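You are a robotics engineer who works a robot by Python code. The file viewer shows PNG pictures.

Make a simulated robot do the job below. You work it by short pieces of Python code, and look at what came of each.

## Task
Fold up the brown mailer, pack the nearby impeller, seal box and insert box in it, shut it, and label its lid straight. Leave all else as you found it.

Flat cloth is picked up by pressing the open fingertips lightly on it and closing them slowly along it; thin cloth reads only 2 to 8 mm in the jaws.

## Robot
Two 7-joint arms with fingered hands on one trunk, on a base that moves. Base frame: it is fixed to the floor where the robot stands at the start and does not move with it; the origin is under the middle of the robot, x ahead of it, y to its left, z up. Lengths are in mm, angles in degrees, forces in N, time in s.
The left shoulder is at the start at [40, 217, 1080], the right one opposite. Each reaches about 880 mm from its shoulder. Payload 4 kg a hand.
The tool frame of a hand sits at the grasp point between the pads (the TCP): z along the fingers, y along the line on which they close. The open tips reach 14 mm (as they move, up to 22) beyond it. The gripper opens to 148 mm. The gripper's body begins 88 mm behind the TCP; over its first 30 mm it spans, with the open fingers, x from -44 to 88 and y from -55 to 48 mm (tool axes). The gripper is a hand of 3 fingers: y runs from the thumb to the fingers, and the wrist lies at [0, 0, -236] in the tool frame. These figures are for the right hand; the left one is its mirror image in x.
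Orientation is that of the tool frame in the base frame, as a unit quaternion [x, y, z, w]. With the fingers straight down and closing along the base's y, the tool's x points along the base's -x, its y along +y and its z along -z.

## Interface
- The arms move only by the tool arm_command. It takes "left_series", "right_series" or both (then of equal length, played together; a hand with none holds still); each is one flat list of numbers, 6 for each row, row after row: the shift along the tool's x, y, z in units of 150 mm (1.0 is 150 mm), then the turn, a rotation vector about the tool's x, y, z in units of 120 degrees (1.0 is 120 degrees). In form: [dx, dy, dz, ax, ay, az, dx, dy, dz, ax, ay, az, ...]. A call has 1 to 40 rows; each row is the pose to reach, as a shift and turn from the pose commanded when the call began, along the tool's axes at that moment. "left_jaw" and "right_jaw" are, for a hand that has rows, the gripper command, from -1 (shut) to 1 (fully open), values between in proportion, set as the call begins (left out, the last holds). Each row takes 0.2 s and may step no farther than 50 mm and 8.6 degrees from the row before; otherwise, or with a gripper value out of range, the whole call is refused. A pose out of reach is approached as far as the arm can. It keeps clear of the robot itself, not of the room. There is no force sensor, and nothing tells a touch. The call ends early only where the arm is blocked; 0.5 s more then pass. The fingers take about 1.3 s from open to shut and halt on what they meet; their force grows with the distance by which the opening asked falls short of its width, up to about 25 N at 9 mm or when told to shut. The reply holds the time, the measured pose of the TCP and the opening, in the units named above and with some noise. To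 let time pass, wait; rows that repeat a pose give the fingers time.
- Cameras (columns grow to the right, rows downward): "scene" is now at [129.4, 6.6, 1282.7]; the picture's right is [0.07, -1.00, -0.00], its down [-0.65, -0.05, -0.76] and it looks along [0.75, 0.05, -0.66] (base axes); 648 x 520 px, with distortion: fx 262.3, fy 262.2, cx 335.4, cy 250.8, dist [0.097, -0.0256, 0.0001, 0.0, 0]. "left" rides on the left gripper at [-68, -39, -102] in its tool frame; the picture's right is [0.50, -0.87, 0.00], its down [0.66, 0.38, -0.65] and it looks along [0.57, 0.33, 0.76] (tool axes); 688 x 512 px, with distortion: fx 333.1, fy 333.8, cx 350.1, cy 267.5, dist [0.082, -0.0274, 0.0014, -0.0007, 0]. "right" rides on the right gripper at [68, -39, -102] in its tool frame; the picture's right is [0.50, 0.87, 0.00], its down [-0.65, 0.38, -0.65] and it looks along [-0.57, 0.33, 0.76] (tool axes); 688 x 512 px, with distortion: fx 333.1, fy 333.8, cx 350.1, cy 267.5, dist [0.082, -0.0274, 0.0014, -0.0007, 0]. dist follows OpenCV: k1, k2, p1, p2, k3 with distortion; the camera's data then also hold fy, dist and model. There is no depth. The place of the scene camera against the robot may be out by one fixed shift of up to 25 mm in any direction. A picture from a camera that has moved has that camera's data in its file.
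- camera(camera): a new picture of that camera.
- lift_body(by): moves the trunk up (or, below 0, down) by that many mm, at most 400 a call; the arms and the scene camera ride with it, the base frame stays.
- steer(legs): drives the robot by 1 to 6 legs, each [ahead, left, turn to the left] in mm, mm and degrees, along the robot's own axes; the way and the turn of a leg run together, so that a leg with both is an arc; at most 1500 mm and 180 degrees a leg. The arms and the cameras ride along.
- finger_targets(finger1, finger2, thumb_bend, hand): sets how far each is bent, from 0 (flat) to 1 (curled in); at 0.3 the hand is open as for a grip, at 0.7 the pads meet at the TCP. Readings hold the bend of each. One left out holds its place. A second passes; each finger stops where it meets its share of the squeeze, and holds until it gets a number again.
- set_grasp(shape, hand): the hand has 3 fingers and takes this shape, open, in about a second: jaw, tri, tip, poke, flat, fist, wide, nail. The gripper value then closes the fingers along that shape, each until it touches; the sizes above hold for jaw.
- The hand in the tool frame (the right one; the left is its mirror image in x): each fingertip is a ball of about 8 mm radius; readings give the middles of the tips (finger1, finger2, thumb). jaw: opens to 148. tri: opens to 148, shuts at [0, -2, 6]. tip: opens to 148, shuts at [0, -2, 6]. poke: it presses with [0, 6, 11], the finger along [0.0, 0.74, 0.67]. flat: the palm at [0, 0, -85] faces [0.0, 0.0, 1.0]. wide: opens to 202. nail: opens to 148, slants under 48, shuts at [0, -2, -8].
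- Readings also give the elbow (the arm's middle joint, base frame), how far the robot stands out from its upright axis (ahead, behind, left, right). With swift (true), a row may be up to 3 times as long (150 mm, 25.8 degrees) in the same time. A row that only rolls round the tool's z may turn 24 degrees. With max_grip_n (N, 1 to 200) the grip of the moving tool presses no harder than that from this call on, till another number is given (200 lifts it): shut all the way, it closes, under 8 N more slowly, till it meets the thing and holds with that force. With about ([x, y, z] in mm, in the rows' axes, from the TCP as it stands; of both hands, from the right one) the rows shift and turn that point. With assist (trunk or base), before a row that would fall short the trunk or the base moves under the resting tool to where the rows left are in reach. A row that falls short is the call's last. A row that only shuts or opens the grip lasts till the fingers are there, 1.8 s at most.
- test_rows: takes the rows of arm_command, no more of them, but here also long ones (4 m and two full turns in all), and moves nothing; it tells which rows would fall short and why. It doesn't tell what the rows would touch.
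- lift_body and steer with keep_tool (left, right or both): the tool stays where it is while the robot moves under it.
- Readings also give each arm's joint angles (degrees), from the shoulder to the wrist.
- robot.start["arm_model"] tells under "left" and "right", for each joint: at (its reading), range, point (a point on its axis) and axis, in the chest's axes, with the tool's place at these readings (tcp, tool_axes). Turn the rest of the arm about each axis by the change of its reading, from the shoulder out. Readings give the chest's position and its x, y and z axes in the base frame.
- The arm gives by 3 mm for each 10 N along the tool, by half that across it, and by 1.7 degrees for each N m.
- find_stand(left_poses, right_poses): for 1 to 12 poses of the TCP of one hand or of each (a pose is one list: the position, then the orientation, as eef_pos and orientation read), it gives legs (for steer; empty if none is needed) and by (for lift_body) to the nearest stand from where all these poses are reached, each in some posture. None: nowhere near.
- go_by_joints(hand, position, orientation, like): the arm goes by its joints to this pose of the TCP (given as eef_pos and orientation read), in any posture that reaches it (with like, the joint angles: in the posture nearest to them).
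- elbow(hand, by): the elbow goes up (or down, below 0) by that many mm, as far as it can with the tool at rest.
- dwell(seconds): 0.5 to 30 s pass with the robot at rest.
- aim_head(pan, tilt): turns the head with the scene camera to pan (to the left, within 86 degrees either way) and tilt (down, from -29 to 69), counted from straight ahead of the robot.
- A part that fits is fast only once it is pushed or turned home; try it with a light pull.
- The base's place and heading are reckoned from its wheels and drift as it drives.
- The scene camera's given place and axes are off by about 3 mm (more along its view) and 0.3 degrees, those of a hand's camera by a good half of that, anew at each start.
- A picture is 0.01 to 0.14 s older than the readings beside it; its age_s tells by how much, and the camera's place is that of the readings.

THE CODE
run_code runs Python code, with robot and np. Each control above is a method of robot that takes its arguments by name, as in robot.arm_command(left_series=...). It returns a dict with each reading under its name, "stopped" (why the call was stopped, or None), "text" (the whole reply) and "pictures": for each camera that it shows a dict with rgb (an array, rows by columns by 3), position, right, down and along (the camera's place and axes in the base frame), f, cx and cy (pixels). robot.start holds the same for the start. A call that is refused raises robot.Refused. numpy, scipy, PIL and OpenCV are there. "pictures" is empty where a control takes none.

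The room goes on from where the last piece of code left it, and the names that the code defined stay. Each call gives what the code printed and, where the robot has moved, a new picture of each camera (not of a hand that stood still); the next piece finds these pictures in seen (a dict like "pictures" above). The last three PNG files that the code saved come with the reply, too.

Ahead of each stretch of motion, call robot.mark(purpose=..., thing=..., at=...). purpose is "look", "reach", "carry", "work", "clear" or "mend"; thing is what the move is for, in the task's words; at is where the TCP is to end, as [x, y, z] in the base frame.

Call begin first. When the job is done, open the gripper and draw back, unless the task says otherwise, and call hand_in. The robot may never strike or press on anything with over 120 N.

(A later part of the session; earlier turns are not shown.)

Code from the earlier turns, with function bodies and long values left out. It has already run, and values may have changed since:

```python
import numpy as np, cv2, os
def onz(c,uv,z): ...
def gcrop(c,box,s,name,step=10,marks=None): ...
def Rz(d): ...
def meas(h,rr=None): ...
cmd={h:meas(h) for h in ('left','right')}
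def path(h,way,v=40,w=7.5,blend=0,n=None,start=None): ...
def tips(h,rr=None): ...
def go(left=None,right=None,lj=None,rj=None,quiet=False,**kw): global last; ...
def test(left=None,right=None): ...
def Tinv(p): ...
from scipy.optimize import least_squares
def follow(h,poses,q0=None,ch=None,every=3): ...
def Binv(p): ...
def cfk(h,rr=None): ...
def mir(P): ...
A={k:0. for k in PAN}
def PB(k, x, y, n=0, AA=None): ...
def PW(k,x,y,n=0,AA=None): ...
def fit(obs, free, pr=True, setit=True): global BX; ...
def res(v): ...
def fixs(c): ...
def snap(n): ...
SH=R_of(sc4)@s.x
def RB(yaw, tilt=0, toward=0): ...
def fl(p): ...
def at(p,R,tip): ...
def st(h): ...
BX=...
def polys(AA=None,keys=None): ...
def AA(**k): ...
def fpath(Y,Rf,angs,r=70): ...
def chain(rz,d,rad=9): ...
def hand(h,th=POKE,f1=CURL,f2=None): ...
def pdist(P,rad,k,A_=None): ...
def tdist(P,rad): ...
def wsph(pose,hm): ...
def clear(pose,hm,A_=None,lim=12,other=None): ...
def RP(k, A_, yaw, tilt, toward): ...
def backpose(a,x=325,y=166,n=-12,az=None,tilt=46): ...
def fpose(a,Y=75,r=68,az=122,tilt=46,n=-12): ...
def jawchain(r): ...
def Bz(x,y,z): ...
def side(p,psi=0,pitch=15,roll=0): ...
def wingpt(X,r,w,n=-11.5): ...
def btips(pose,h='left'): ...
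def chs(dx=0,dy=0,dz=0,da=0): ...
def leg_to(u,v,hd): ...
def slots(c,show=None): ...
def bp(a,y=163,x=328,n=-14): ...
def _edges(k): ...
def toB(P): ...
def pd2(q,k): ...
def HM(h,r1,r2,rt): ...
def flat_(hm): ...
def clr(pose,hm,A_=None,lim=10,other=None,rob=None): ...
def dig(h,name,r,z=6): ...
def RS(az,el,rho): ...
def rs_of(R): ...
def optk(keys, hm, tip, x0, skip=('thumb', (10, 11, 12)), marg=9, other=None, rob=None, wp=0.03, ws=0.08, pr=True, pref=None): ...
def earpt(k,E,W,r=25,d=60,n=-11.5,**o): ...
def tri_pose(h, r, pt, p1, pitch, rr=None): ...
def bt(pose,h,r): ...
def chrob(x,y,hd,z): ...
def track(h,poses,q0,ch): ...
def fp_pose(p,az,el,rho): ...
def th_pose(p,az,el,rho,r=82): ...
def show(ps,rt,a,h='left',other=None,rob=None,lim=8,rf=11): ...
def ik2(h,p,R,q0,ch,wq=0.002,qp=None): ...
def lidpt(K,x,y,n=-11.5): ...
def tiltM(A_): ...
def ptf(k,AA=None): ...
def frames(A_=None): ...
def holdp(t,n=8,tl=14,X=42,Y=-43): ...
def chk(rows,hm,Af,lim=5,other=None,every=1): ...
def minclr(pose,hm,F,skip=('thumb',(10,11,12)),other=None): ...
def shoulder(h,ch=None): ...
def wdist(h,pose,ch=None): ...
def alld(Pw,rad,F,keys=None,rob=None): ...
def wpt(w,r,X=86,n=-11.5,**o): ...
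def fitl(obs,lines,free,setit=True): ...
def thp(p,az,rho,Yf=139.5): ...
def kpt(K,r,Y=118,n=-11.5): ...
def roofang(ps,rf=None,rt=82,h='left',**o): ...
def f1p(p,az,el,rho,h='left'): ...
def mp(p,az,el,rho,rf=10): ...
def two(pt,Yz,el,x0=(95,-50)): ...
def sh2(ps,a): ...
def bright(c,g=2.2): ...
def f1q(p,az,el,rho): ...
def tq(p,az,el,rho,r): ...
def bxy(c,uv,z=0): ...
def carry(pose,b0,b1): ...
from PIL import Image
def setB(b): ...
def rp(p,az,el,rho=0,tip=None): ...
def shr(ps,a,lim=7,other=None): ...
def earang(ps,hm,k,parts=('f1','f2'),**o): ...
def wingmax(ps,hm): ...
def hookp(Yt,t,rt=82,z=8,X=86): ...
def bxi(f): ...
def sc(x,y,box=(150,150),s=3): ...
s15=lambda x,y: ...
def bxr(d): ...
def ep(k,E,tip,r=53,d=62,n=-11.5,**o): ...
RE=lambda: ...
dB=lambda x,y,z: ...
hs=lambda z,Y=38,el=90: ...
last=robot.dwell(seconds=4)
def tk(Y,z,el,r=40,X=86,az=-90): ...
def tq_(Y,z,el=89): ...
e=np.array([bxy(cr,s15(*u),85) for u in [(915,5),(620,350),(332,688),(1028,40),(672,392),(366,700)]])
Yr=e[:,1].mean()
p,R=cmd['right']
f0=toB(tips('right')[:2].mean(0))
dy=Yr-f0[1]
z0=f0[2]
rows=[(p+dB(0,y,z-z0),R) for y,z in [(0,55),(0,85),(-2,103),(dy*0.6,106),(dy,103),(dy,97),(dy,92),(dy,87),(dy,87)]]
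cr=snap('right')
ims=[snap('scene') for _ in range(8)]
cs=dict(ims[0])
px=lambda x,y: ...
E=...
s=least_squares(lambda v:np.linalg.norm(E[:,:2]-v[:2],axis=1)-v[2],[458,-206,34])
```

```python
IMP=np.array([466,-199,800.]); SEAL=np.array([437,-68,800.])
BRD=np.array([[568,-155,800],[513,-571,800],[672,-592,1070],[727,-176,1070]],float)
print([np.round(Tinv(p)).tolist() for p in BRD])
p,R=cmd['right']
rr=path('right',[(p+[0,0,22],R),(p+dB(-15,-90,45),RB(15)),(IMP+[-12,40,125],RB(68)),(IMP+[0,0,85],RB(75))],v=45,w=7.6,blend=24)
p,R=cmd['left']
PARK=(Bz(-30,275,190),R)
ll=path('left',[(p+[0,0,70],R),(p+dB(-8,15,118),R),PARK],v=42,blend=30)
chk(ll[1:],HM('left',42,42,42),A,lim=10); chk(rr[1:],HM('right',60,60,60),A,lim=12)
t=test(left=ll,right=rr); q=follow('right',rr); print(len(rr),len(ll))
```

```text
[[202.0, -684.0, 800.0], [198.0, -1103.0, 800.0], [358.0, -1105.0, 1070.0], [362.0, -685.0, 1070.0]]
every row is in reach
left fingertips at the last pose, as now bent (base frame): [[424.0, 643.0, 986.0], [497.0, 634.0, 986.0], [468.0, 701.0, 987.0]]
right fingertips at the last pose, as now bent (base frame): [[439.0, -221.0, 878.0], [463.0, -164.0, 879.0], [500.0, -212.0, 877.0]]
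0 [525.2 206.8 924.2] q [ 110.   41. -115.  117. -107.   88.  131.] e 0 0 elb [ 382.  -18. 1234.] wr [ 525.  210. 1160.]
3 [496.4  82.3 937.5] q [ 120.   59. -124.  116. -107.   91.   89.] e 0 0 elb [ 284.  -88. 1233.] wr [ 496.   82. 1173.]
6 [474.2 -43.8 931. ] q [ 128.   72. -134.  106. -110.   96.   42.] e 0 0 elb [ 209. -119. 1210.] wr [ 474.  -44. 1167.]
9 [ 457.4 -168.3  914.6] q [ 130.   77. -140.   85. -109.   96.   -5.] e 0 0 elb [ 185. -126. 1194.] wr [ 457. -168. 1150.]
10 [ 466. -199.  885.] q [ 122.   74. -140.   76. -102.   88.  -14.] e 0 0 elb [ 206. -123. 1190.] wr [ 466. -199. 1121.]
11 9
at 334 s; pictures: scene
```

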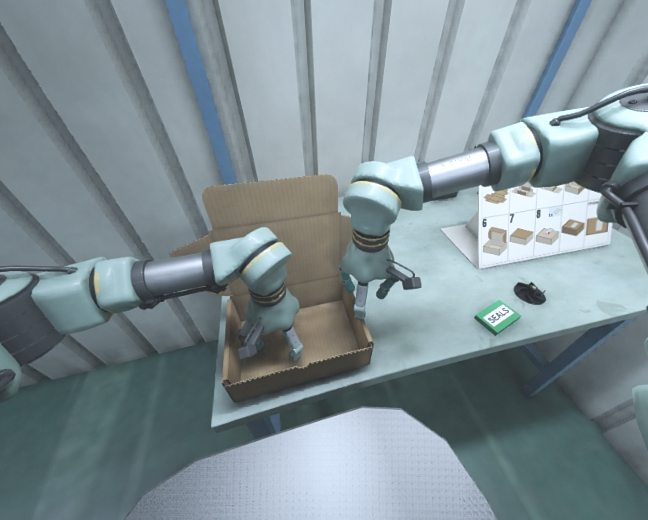

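```python
robot.mark(purpose='reach',thing='impeller',at=(IMP+[0,0,15]).tolist())
rr=[(cmd['right'][0]+[0,0,16],cmd['right'][1])]+rr
go(right=rr[:1],left=ll[:1],quiet=True)
go(left=ll[1:],right=rr[1:],rj=0.35)
cr=snap('right'); cl=snap('left'); cs=snap('scene')
circ=lambda c,r,z:np.array([[c[0]+r*np.cos(a),c[1]+r*np.sin(a),z] for a in np.linspace(0,2*np.pi,40)])
gcrop(cr,(150,50,550,400),2.5,'a.png',step=20,marks=[(circ(IMP,33.6,801),(0,255,0))])
```

```text
left pos [463.8 657.9 992.9] err [-0.5 -2.  -0.1] rot err 0.5 w 67.6 q [  96.2   57.6  -76.6  139.  -117.2  124.2  129.9] elb [ 428.6  928.8 1177.4]
    tips [[425.4, 641.2, 986.9], [498.4, 633.1, 987.3], [468.8, 700.1, 986.6]] bend [0.51, 0.52, 0.52]
right pos [ 465.2 -199.5  884.5] err [-0.8 -0.5 -0.5] rot err 0.4 w 98.4 q [ 114.    76.9 -126.    76.8 -109.8   94.2  -15.7] elb [ 196.4 -127.4 1168.4]
    tips [[419.3, -235.5, 877.4], [456.8, -141.7, 878.8], [519.2, -220.9, 878.8]] bend [0.43, 0.43, 0.44]
clock 337.9 stopped None chest [118.6, 450.5, 1145.2]
at 338 s; pictures: scene, right, left, a.png
```

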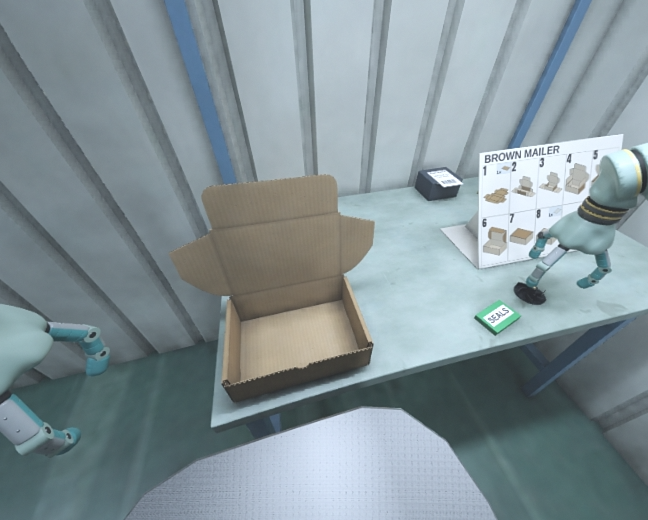

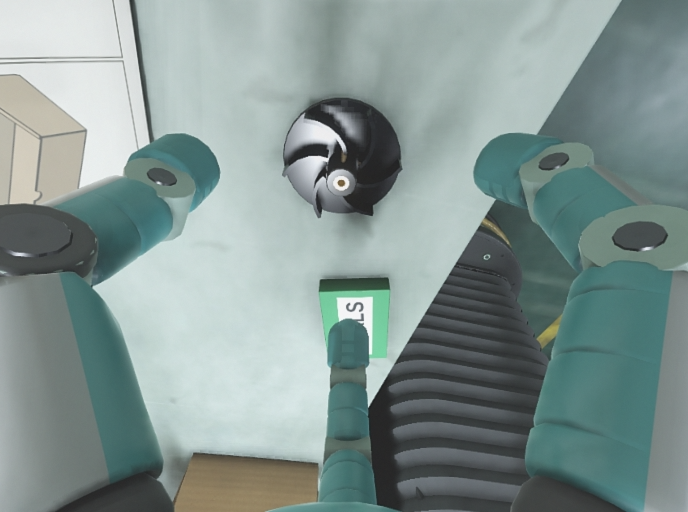

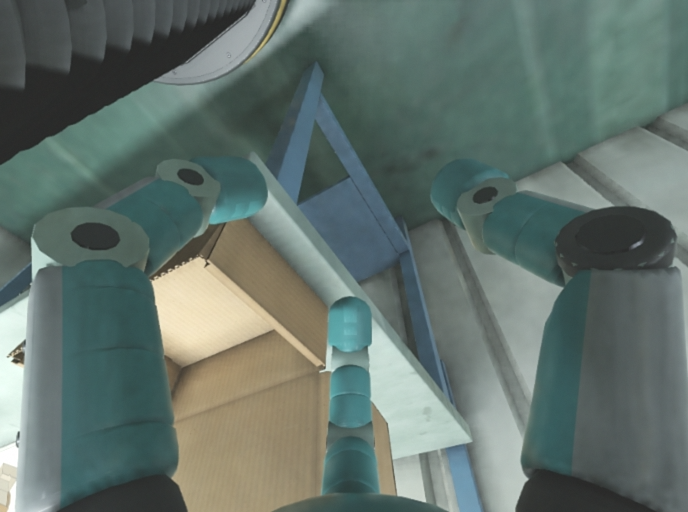

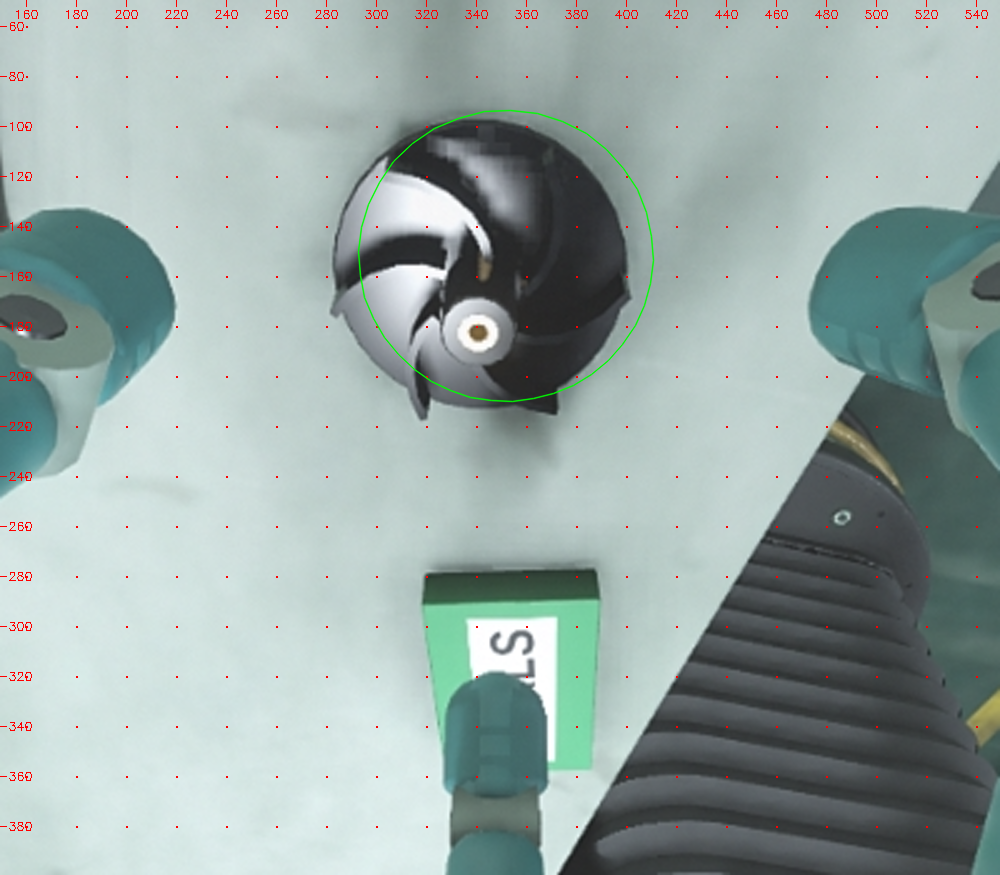

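```python
cr_imp=cr
px=lambda x,y:(150+x/2.5-.5,50+y/2.5-.5)
E=np.array([onz(cr,px(*u),801.5) for u in [(334,255),(350,200),(420,132),(480,120),(560,145),(610,200),(626,262),(600,345),(480,407),(370,355)]])
s=least_squares(lambda v:np.linalg.norm(E[:,:2]-v[:2],axis=1)-v[2],[468,-199,34]); print(s.x,s.fun); IMP=np.r_[s.x[:2],800]
for z in (820,824,828): print(z,onz(cr,px(479,332),z)-IMP,np.linalg.norm(onz(cr,px(443,332),z)-onz(cr,px(516,332),z)))
for u in [(330,314),(424,419),(557,413),(630,298),(392,172)]:
    best=min(((abs(np.linalg.norm(onz(cr,px(*u),z)[:2]-IMP[:2])-s.x[2]),z) for z in np.arange(802,825,.5))); d=onz(cr,px(*u),best[1])-IMP
    print(u,best,np.degrees(np.arctan2(d[1],d[0]))-BX['a'])
print([np.round(onz(cr,px(*u),800),1).tolist() for u in [(425,575),(596,569)]])
for z in (812,814,816,818): print(z,[np.round(onz(cr,px(*u),z)[:2],1).tolist() for u in [(422,604),(600,599),(591,769)]])
gcrop(cr,(270,85,415,230),7,'a.png',step=1000)
gcrop(bright(cr,2.5) if isinstance(bright(cr,2.5),dict) else cr,(270,85,415,230),7,'b.png',step=1000)
```

```text
[ 471.6 -196.7   33.4] [ 0.1 -0.3 -0.   0.1  0.1  0.1  0.1 -0.3  0.2  0.1]
820 [-0.5  3.2 20. ] 15.891138566586855
824 [-0.3  1.2 24. ] 15.512101272213872
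828 [-0.2 -0.8 28. ] 15.133063977840889
(330, 314) (np.float64(0.05232274120989899), np.float64(813.5)) 19.236904795288595
(424, 419) (np.float64(0.009220965031197181), np.float64(812.5)) 79.72599161516372
(557, 413) (np.float64(0.07724360672878561), np.float64(813.5)) 138.4584594177874
(630, 298) (np.float64(0.004173183163715066), np.float64(811.5)) -164.18048576322028
(392, 172) (np.float64(0.04205975118519234), np.float64(820.5)) -46.74608497254318
[[476.3, -100.5, 800.0], [424.7, -110.9, 800.0]]
812 [[476.3, -100.0], [424.3, -110.0], [408.5, -25.4]]
814 [[476.3, -102.0], [424.9, -111.9], [409.3, -28.3]]
816 [[476.3, -104.0], [425.6, -113.8], [410.1, -31.1]]
818 [[476.3, -106.1], [426.2, -115.7], [410.9, -34.0]]
at 338 s; pictures: a.png, b.png
```

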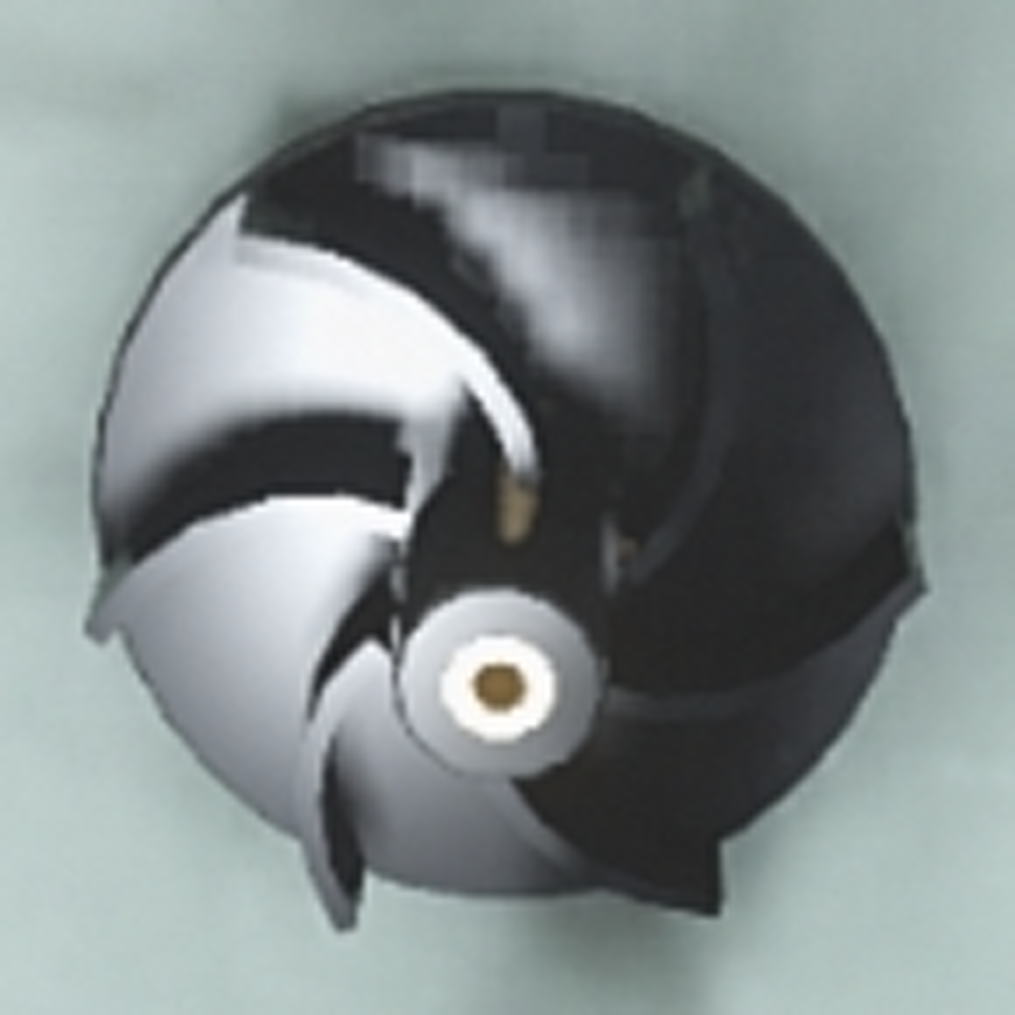

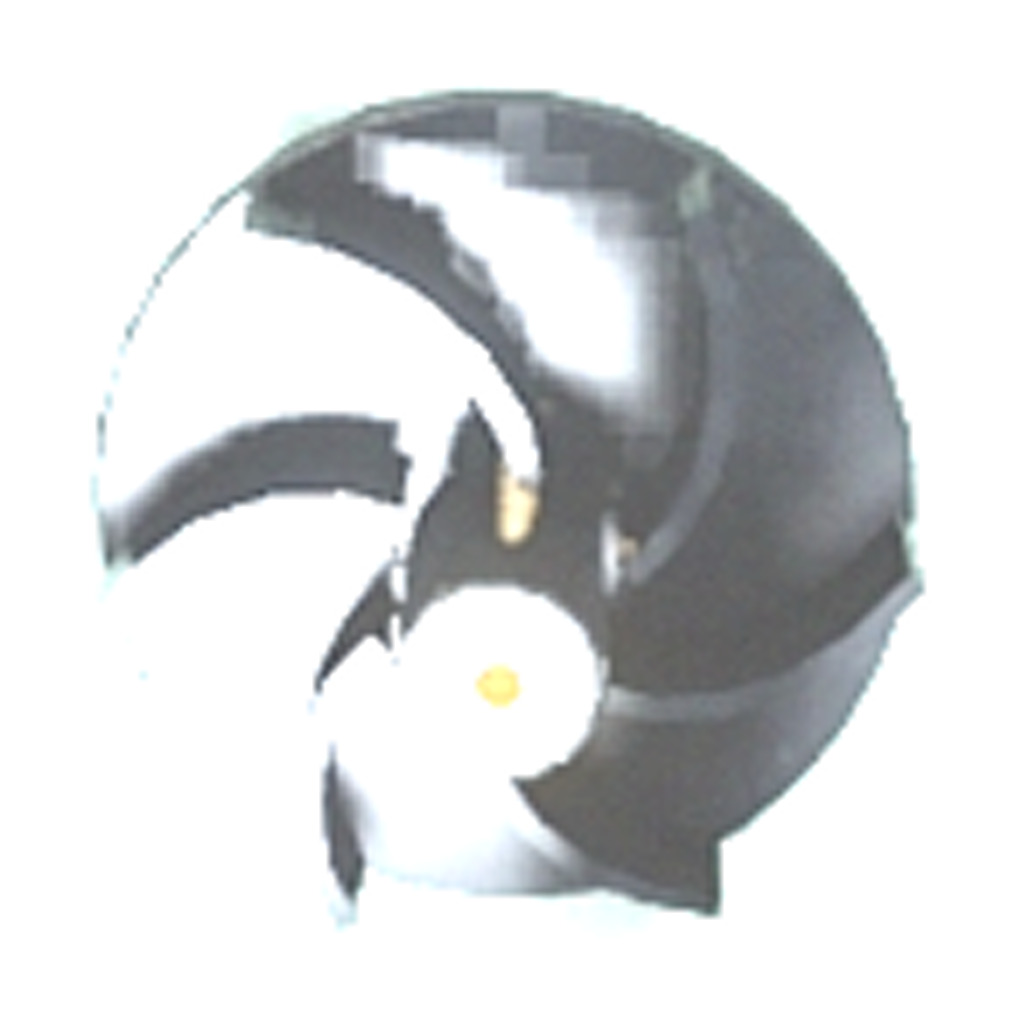

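```python
G=(IMP+[0.5,0.3,17.5],RB(47))
rr=path('right',[(G[0]+[0,0,25],RB(49)),G],v=22,w=12,blend=10)
rr=path('right',[(G[0]+[0,0,22],RB(47)),G],v=22,w=7.6)+[G]
robot.mark(purpose='reach',thing='impeller',at=G[0].tolist())
go(right=rr,quiet=True); print(tips('right'))
go(right=[G],rj=-1,max_grip_n=15); print(last['right_fingertips'])
cr=snap('right'); Image.fromarray(cr['rgb']).save('a.png')
```

```text
[[ 417.1 -206.6  809.2]
 [ 493.8 -140.9  810.4]
 [ 512.4 -240.   809.6]]
right pos [ 472.5 -195.4  815.9] err [ 0.4  1.  -1.6] rot err 0.5 w 47.7 q [  99.7   74.  -122.3   73.3 -103.3   81.5   16. ] elb [ 213.7 -124.9 1149.4]
    tips [[451.0, -199.1, 814.9], [479.9, -174.9, 815.0], [488.8, -215.1, 813.7]] bend [0.64, 0.64, 0.58]
clock 341.7 stopped None chest [118.9, 450.3, 1145.2]
[[18.7, 11.3, 1.0], [-19.0, 10.6, 1.0], [0.6, -25.6, 2.1]]
at 342 s; pictures: scene, right, a.png
```

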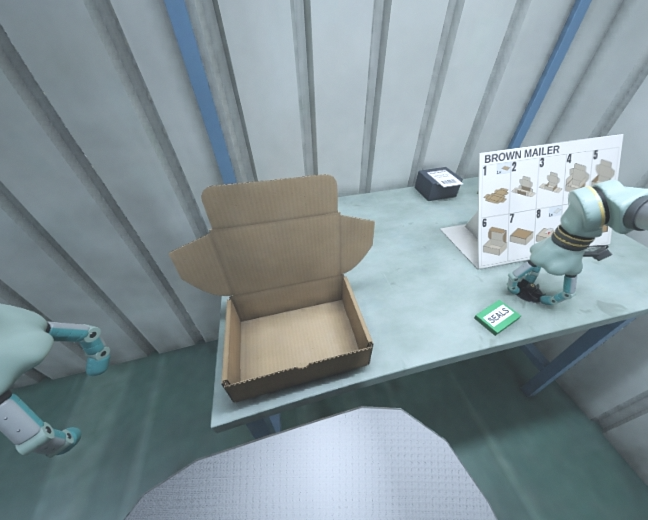

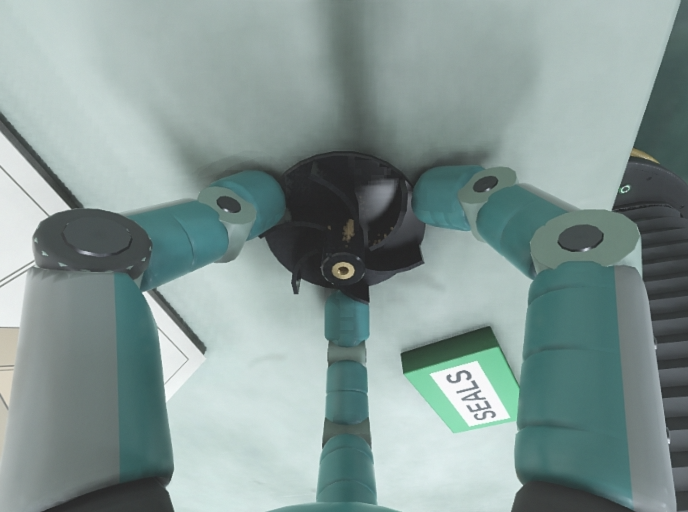

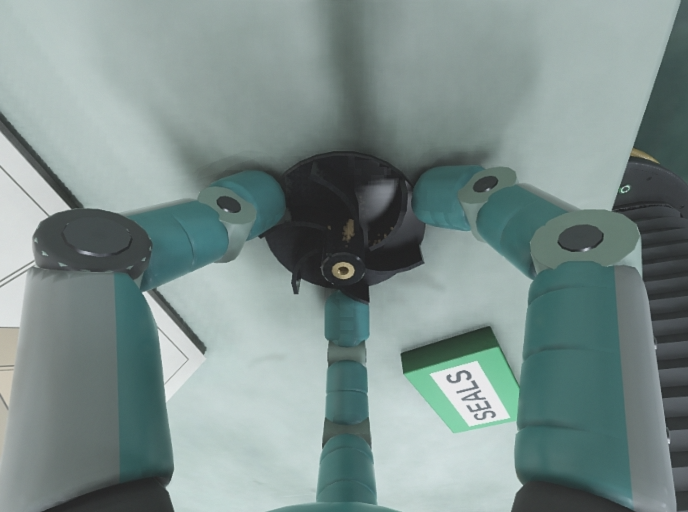

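```python
r_=robot.camera(camera='right'); print(r_['text'])
cr=r_['pictures']['right']
p,R=meas('right',r_) if 'right_eef_pos' in r_ else meas('right')
ft=np.array((r_ if 'right_fingertips' in r_ else last)['right_fingertips'])
gcrop(cr,(200,110,500,360),3.5,'a.png',step=1000,marks=[(np.array([p+R@t]),(255,0,0)) for t in ft]+[(circ(IMP,33.4,801.5),(0,255,0)),(np.array([IMP+[0,0,26]]),(0,255,0))])
```

```text
taken
at 342 s; pictures: a.png
```

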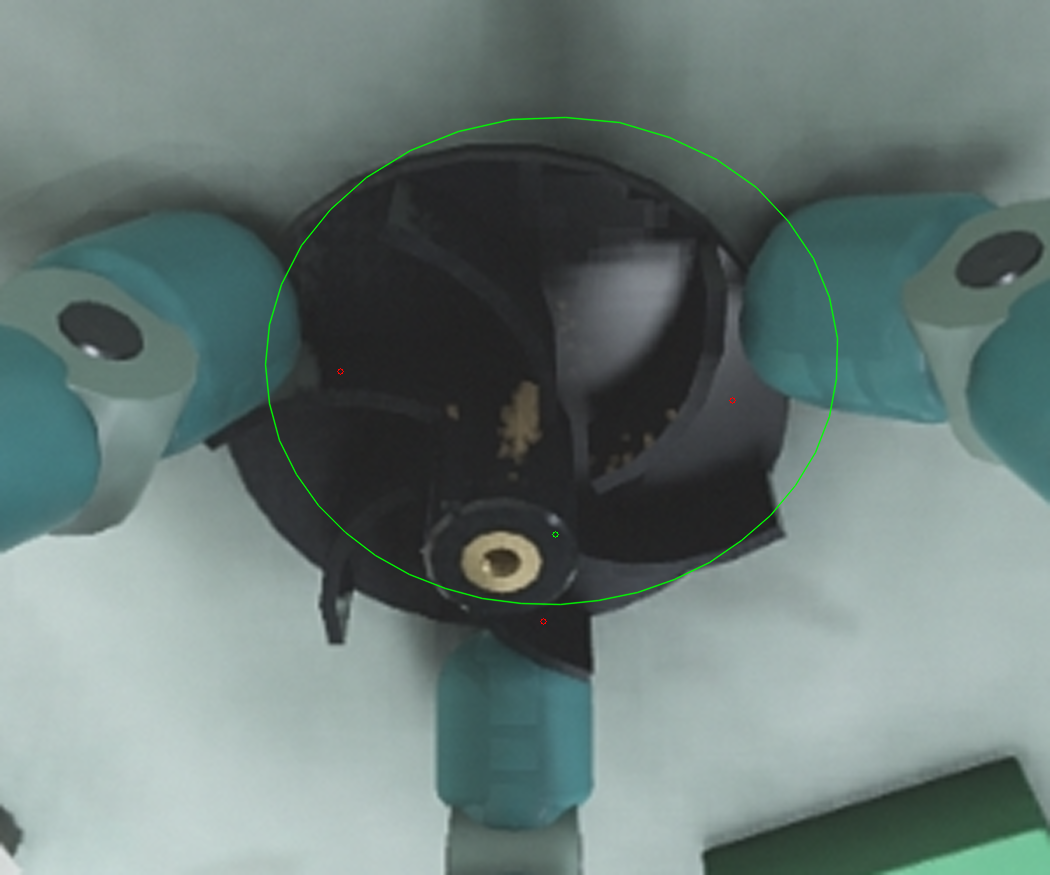

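```python
rr=[(G[0]+[0,0,z],G[1]) for z in (4,10,20,34)]
robot.mark(purpose='carry',thing='impeller',at=Bz(72,-55,17).tolist())
go(right=rr); print(last['right_fingertips'])
cr=snap('right'); gcrop(cr,(200,110,500,360),3.5,'a.png',step=1000)
```

```text
right pos [ 474.3 -196.8  848.9] err [ 2.2 -0.4 -2.6] rot err 0.5 w 27.7 q [ 104.8   75.1 -122.    74.7 -106.9   87.9   14.2] elb [ 208.  -124.8 1159.1]
    tips [[460.9, -200.3, 847.2], [478.5, -184.5, 847.1], [483.4, -207.4, 847.1]] bend [0.69, 0.69, 0.64]
clock 343.0 stopped None chest [118.7, 450.4, 1145.2]
[[12.4, 6.1, 1.7], [-11.2, 6.5, 1.9], [0.1, -14.0, 1.7]]
at 343 s; pictures: scene, right, a.png
```

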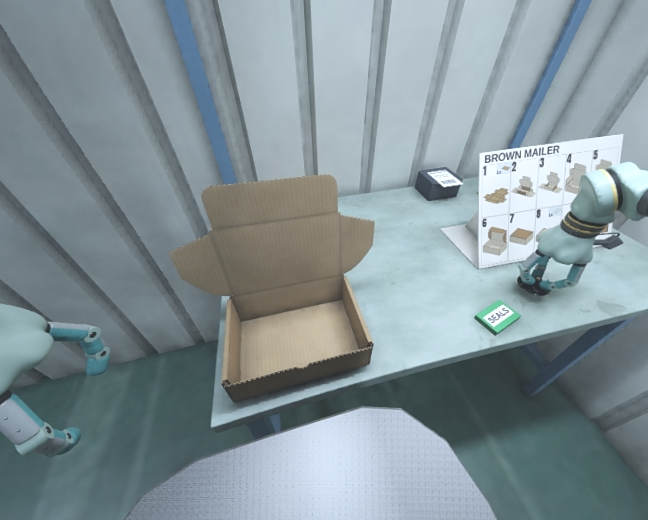

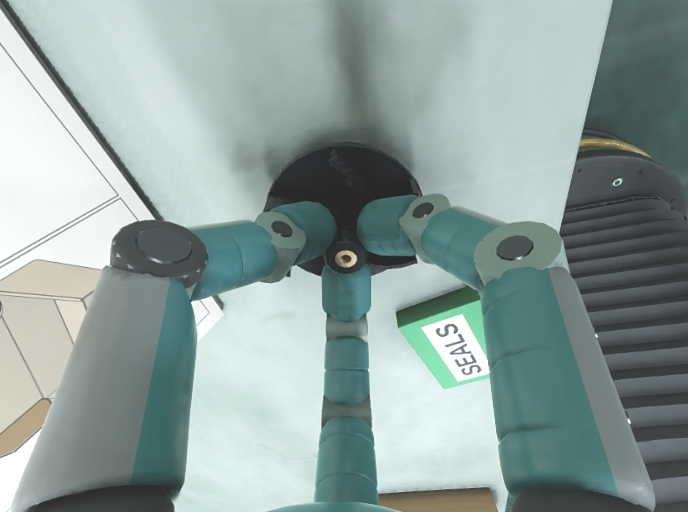

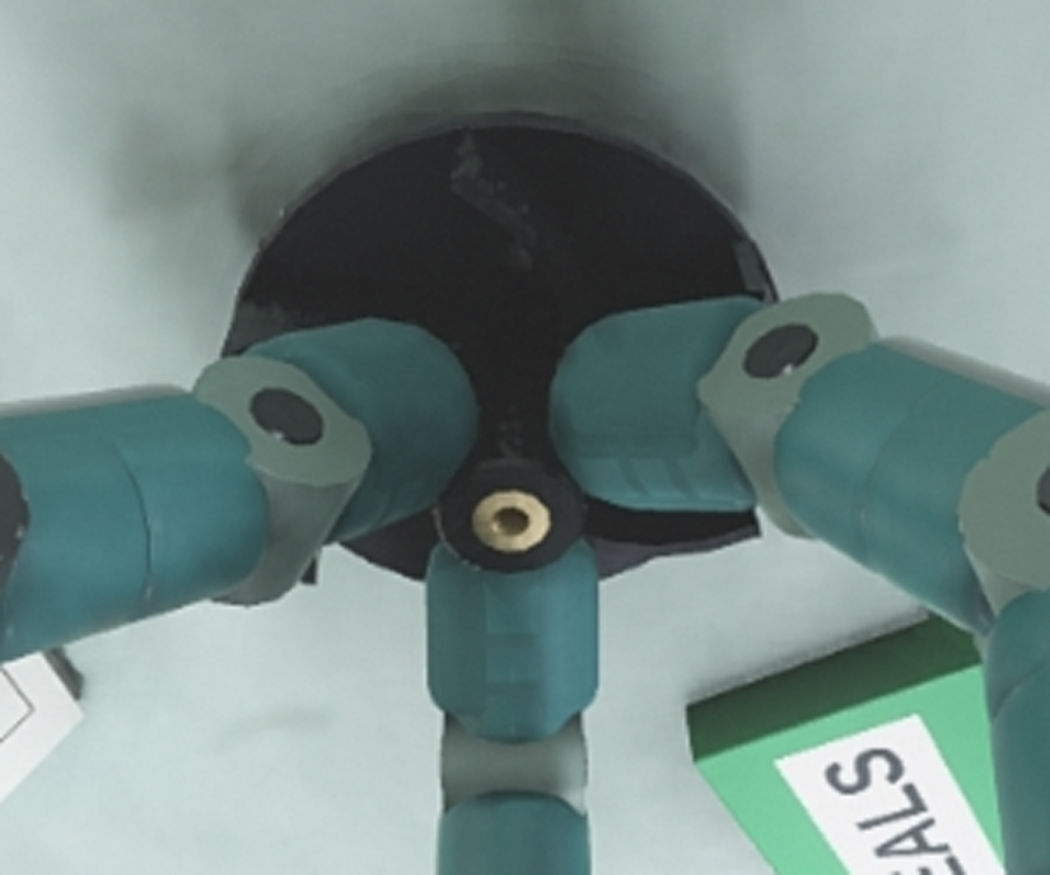

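```python
px=lambda x,y:(200+x/3.5-.5,110+y/3.5-.5)
U=[px(*u) for u in [(240,292),(285,210),(380,140),(510,111),(640,145),(730,215),(776,298),(390,568),(630,572)]]
def rs_(v):
    E=np.array([onz(cr,u,v[2]) for u in U]); return np.linalg.norm(E[:,:2]-v[:2],axis=1)-33.4
s=least_squares(rs_,[472,-197,820]); print(s.x,s.fun)
for z in (840,845,850,855): print(z,onz(cr,px(511,518),z))
print(meas('right')[0])
```

```text
[ 477.3 -198.3  832.6] [-0.2 -0.1  0.1  0.4 -0.  -0.3 -0.3 -0.2  0.4]
840 [ 481.7 -185.3  840. ]
845 [ 480.2 -189.2  845. ]
850 [ 478.8 -193.   850. ]
855 [ 477.4 -196.9  855. ]
[ 474.3 -196.8  848.9]
at 343 s; pictures: none, as the robot has not moved
```

```python
c_=[(cs,(x,y)) for x,y in []]
off=np.array([477.3-474.3,-198.3+196.8,0]); offT=meas('right')[1].T@off
Rp=RB(75); PLI=(Bz(70,-61,19.5)-Rp@offT*[1,1,0],Rp)
p,R=cmd['right']
rr=path('right',[(p+[0,30,55],RB(50)),(Bz(68,-215,142),RB(70)),(PLI[0]+[0,0,122],Rp),(PLI[0]+[0,0,30],Rp)],v=42,blend=50)
HI=HM('right',28,28,28); HI['load']=np.array([[26*np.cos(a),26*np.sin(a),11,8] for a in np.linspace(0,6.28,13)])
chk(rr+[PLI],HI,A,lim=12); t=test(right=rr+[PLI])
if 'every row' in t['text']:
    go(right=rr); cr=snap('right'); gcrop(cr,(0,0,688,512),1.5,'a.png',step=1000,marks=polys(keys=['base','RL','RR','F']))
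```

```text
14 f15-IR 10
  15 thumb12-base 5, thumb12-table 8, f112-base 5, f14-IR 7, f112-table 8, f212-base 5, f212-table 8, load0-base 0, load0-table 3
every row is in reach
right fingertips at the last pose, as now bent (base frame): [[513.0, 306.0, 821.0], [522.0, 328.0, 821.0], [536.0, 310.0, 821.0]]
right pos [521.6 315.1 853. ] err [-0.7  0.4  0.5] rot err 0.3 w 23.7 q [  95.4   27.2 -107.3  115.8 -118.1   88.5   77.2] elb [ 452.2   56.  1165.8]
    tips [[511.4, 305.8, 851.3], [520.0, 327.7, 851.2], [533.5, 310.5, 850.7]] bend [0.69, 0.69, 0.65]
clock 347.2 stopped None chest [119.4, 453.0, 1141.5]
at 347 s; pictures: scene, right, a.png
```

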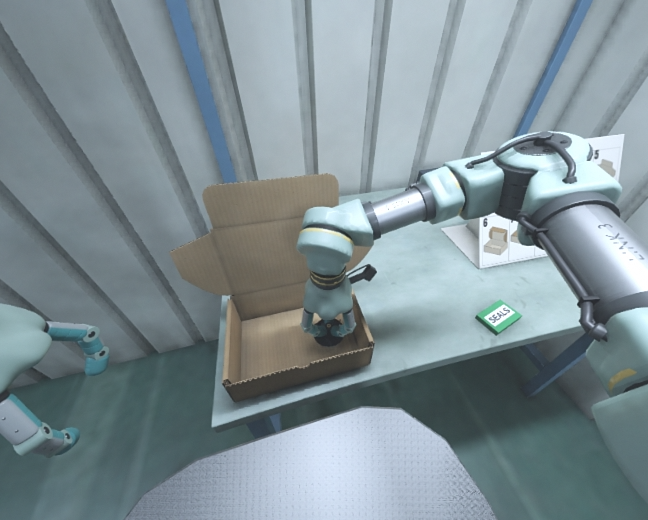

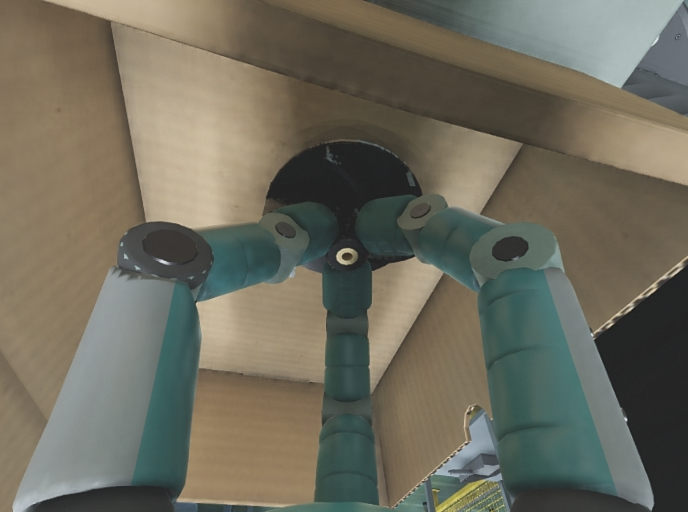

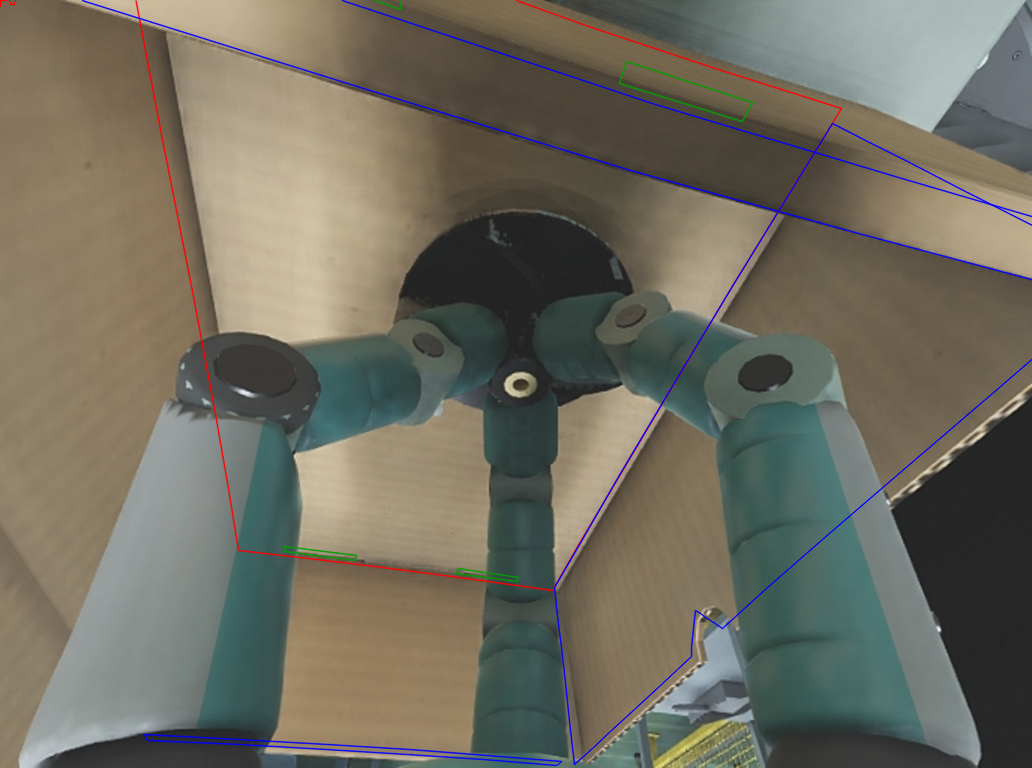

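```python
BX['o']=BX['o']+dB(-3,0,0)
P0=cmd['right'][0]; Rp=cmd['right'][1]
dn=[(P0-[0,0,z],Rp) for z in (14,24,29,31.5)]
go(right=dn,quiet=True); print(toB(meas('right')[0]))
robot.mark(purpose='clear',thing='impeller',at=(P0+[0,0,85]).tolist())
up=[dn[-1]]*2+[(P0+[0,0,z],Rp) for z in (-22,5,45)]
go(right=up,rj=-0.47,max_grip_n=200,quiet=True)
cr=snap('right'); gcrop(cr,(0,0,688,512),1.5,'a.png',step=1000,marks=polys(keys=['base']))
SEAL=np.array([442.5,-63.3,800.]); ax=Rz(10.6)@[1.,0,0]; GS=(SEAL-17.4*ax+[0,0,16.5],RB(10.6-BX['a']+90))
rr=path('right',[(P0+[0,0,78],Rp),(Bz(50,-200,130),RB(86)),(GS[0]+[0,15,70],GS[1]),(GS[0]+[0,0,42],GS[1])],v=42,blend=40)
chk(rr,HM('right',62,62,62),A,lim=12); t=test(right=rr)
if 'every row' in t['text']:
    robot.mark(purpose='reach',thing='seal box',at=GS[0].tolist())
    go(right=rr[:2],quiet=True); go(right=rr[2:],rj=0.46)
    cr=snap('right'); ay=Rz(90)@ax
    sb=lambda c,ax,w,l,z:np.array([c+a*w/2*ax+b*l/2*(Rz(90)@ax)+[0,0,z] for a,b in [(1,1),(1,-1),(-1,-1),(-1,1),(1,1)]])
    gcrop(cr,(150,50,550,400),2.5,'b.png',step=1000,marks=[(sb(SEAL,ax,52.8,86,12.5),(255,0,0))])
```

```text
[ 71.2 -61.3  23. ]
every row is in reach
right fingertips at the last pose, as now bent (base frame): [[417.0, -93.0, 851.0], [409.0, -45.0, 852.0], [454.0, -61.0, 851.0]]
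right pos [426.7 -66.3 857.3] err [ 1.3  0.2 -1.2] rot err 0.5 w 105.1 q [ 111.7   83.4 -123.8  110.8 -119.3   92.3  -17.6] elb [ 157.7 -131.3 1156. ]
    tips [[406.8, -123.8, 850.7], [385.8, -20.5, 852.5], [487.2, -55.0, 851.4]] bend [0.41, 0.41, 0.42]
clock 355.1 stopped None chest [118.4, 450.6, 1143.8]
at 355 s; pictures: scene, right, a.png, b.png
```

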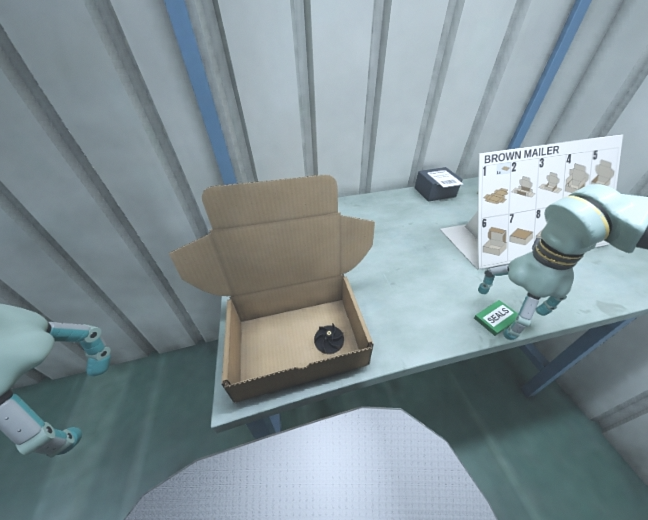

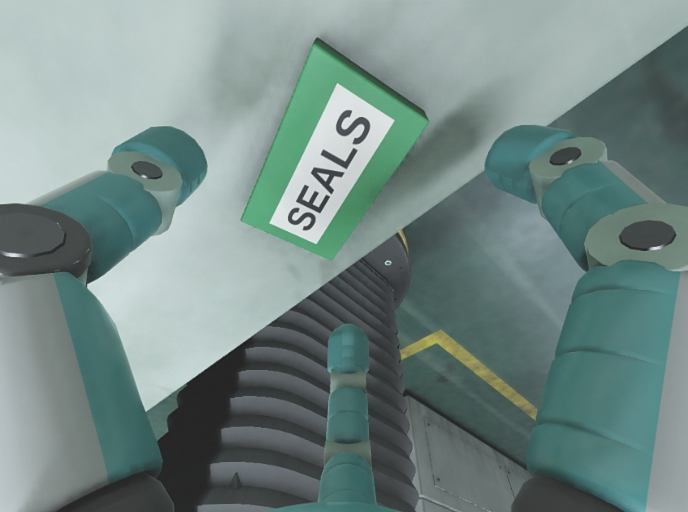

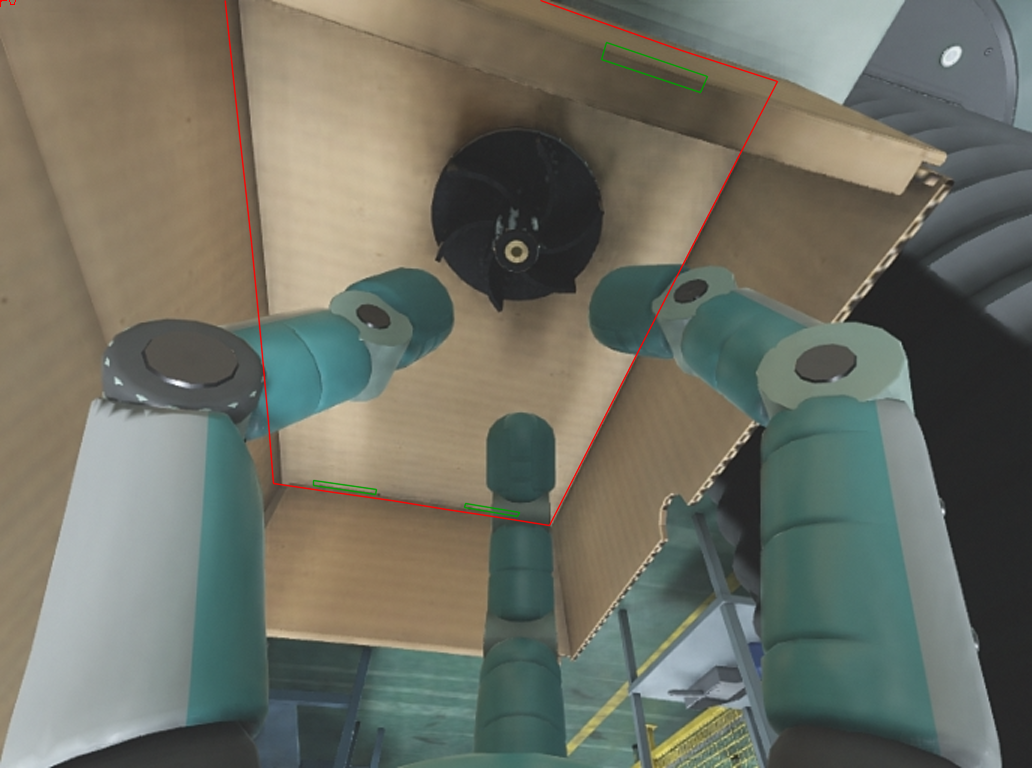

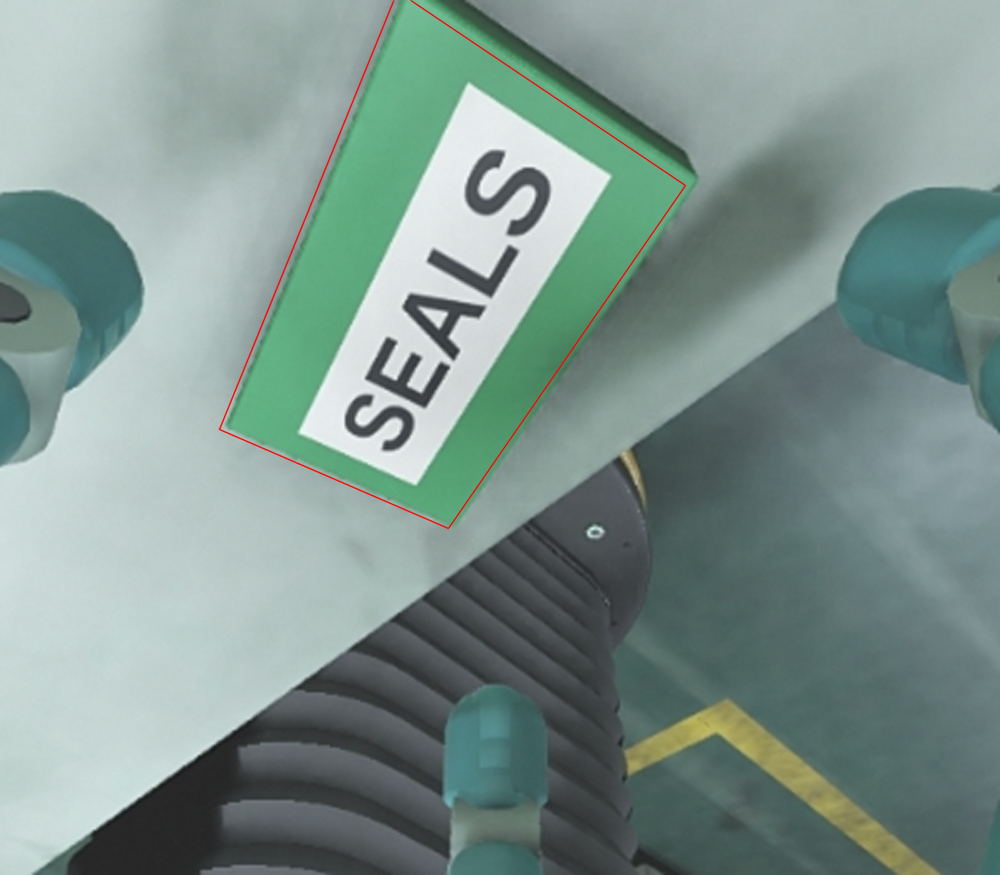

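```python
GS=(GS[0]+[-1.8,-1.2,0],GS[1])
dn=[(GS[0]+[0,0,z],GS[1]) for z in (22,8,2,0)]
go(right=dn,quiet=True); print(tips('right'))
last=robot.finger_targets(finger1=0.63,finger2=0.63,thumb_bend=0.53,hand='right'); print(last['right_fingertips'],last['right_gripper_width'],last['right_bend'])
robot.mark(purpose='carry',thing='seal box',at=Bz(50,50,15).tolist())
go(right=[(GS[0]+[0,0,z],GS[1]) for z in (5,14,32)]); print(last['right_fingertips'])
cr=snap('right'); gcrop(cr,(150,50,550,400),2.5,'b.png',step=1000,marks=[(sb(SEAL+[-1,-1,0],ax,52.8,86,12.5+32),(255,0,0))])
```

```text
[[ 404.8 -124.9  808. ]
 [ 383.8  -21.6  809.9]
 [ 485.2  -56.1  808.5]]
[[34.2, 22.0, 6.0], [-36.6, 22.5, 9.2], [0.3, -40.1, 5.6]] 55.8 [0.52, 0.5, 0.52]
right pos [423.8 -66.7 846.4] err [ 0.2  1.  -2.1] rot err 0.5 w 55.7 q [ 109.    83.7 -122.6  110.7 -119.5   90.7  -17.2] elb [ 153.1 -134.4 1152.1]
    tips [[408.1, -104.8, 839.9], [393.6, -34.3, 837.3], [462.2, -60.2, 840.7]] bend [0.52, 0.5, 0.53]
clock 358.4 stopped None chest [118.9, 451.4, 1144.2]
[[34.7, 22.4, 6.1], [-37.3, 23.8, 9.3], [0.6, -38.9, 5.8]]
at 358 s; pictures: scene, right, b.png
```

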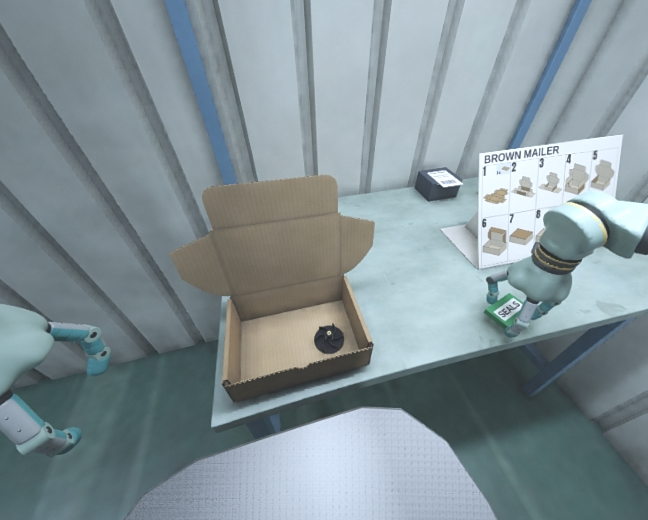

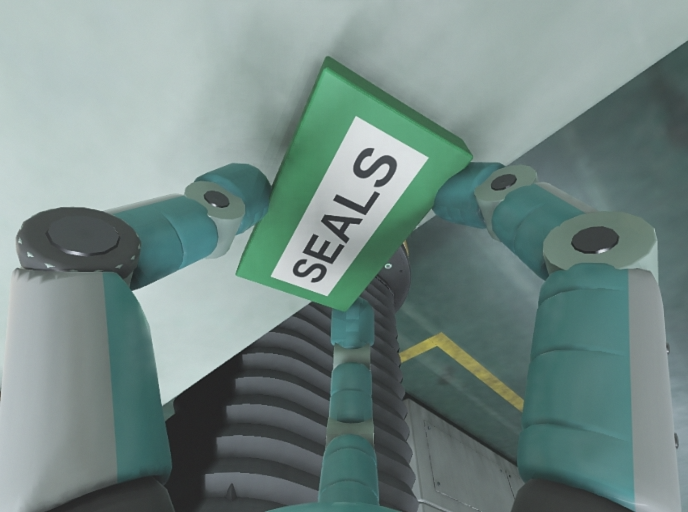

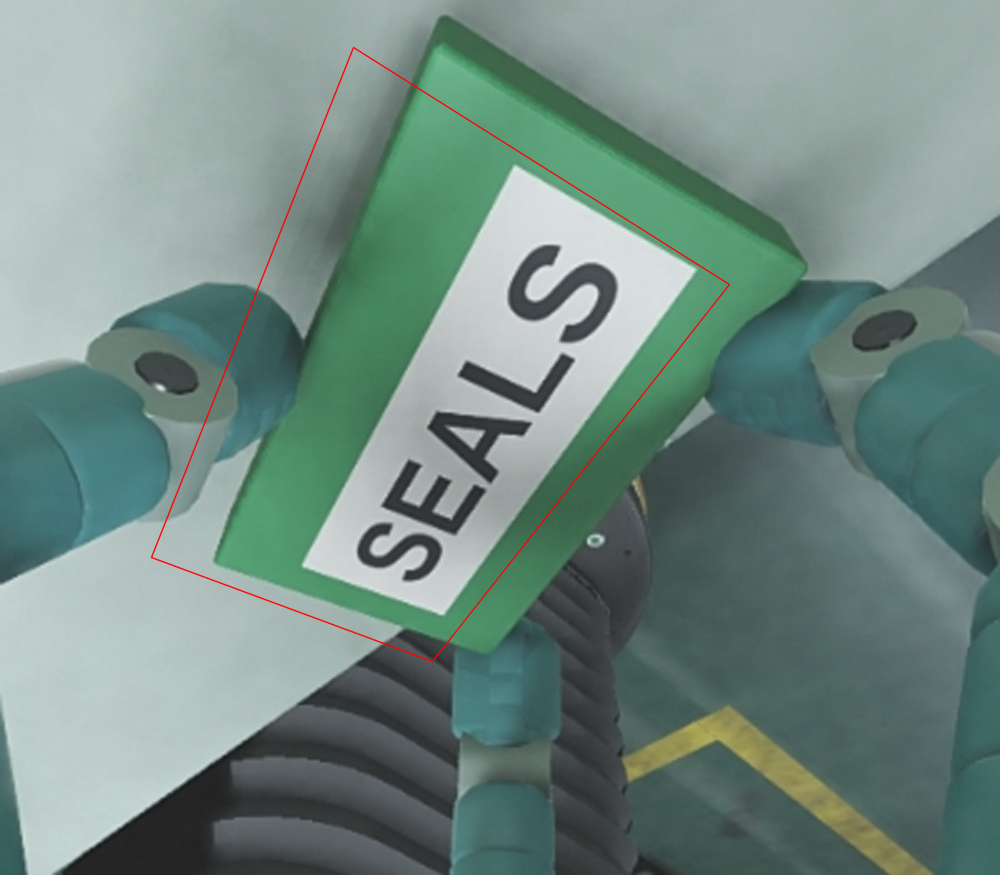

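```python
px=lambda x,y:(150+x/2.5-.5,50+y/2.5-.5)
U=[px(*u) for u in [(440,44),(808,268),(487,655),(215,562)]]
p,R=meas('right')
for z in (842,844,846):
    P=np.array([onz(cr,u,z) for u in U]); print(z,np.linalg.norm(P-np.roll(P,1,0),axis=1),(P.mean(0)-p)@R, (P[0]-P[3]+P[1]-P[2])@R/2)
Rp=RB(90); PLS=(Bz(54,42,16),Rp)
p,R=cmd['right']
rr=path('right',[(p+[0,20,55],RB(105)),(Bz(50,-200,138),RB(98)),(PLS[0]+[0,0,120],Rp),(PLS[0]+[0,0,25],Rp)],v=40,blend=50)
HI=HM('right',48,48,52); HI['load']=np.array([[x,y,8,6] for x in (-38,0,38) for y in (-28,12)],float)
chk(rr+[PLS],HI,A,lim=12); t=test(right=rr+[PLS])
if 'every row' in t['text']:
    go(right=rr); cr=snap('right'); gcrop(cr,(0,0,688,512),1.5,'a.png',step=1000,marks=polys(keys=['base','RL','RR','F']))
```

```text
842 [88.9 53.3 87.8 52.7] [ 5.1 -8.9  4.4] [88.3 -1.4 -0.7]
844 [87.2 52.3 86.2 51.7] [ 6.3 -9.5  2.4] [86.7 -1.4 -0.7]
846 [85.6 51.4 84.5 50.7] [  7.5 -10.1   0.4] [85.  -1.4 -0.7]
  15 f25-IL 12
  16 thumb12-base 2, thumb12-table 5, f112-base 2, f112-table 5, f212-base 2, f24-IL 11, f212-table 5, load0-base 2, load0-table 5
every row is in reach
right fingertips at the last pose, as now bent (base frame): [[493.0, 387.0, 813.0], [499.0, 459.0, 811.0], [558.0, 415.0, 814.0]]
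right pos [519.1 418.2 842.9] err [ 0.7 -1.1 -1.1] rot err 0.5 w 56.0 q [  89.9   12.  -101.9  108.4 -122.2   94.    68.3] elb [ 485.6  141.9 1137.5]
    tips [[493.6, 383.9, 837.0], [500.1, 450.4, 833.6], [559.6, 414.7, 836.2]] bend [0.52, 0.53, 0.54]
clock 363.0 stopped None chest [120.8, 452.2, 1142.8]
at 363 s; pictures: scene, right, a.png
```

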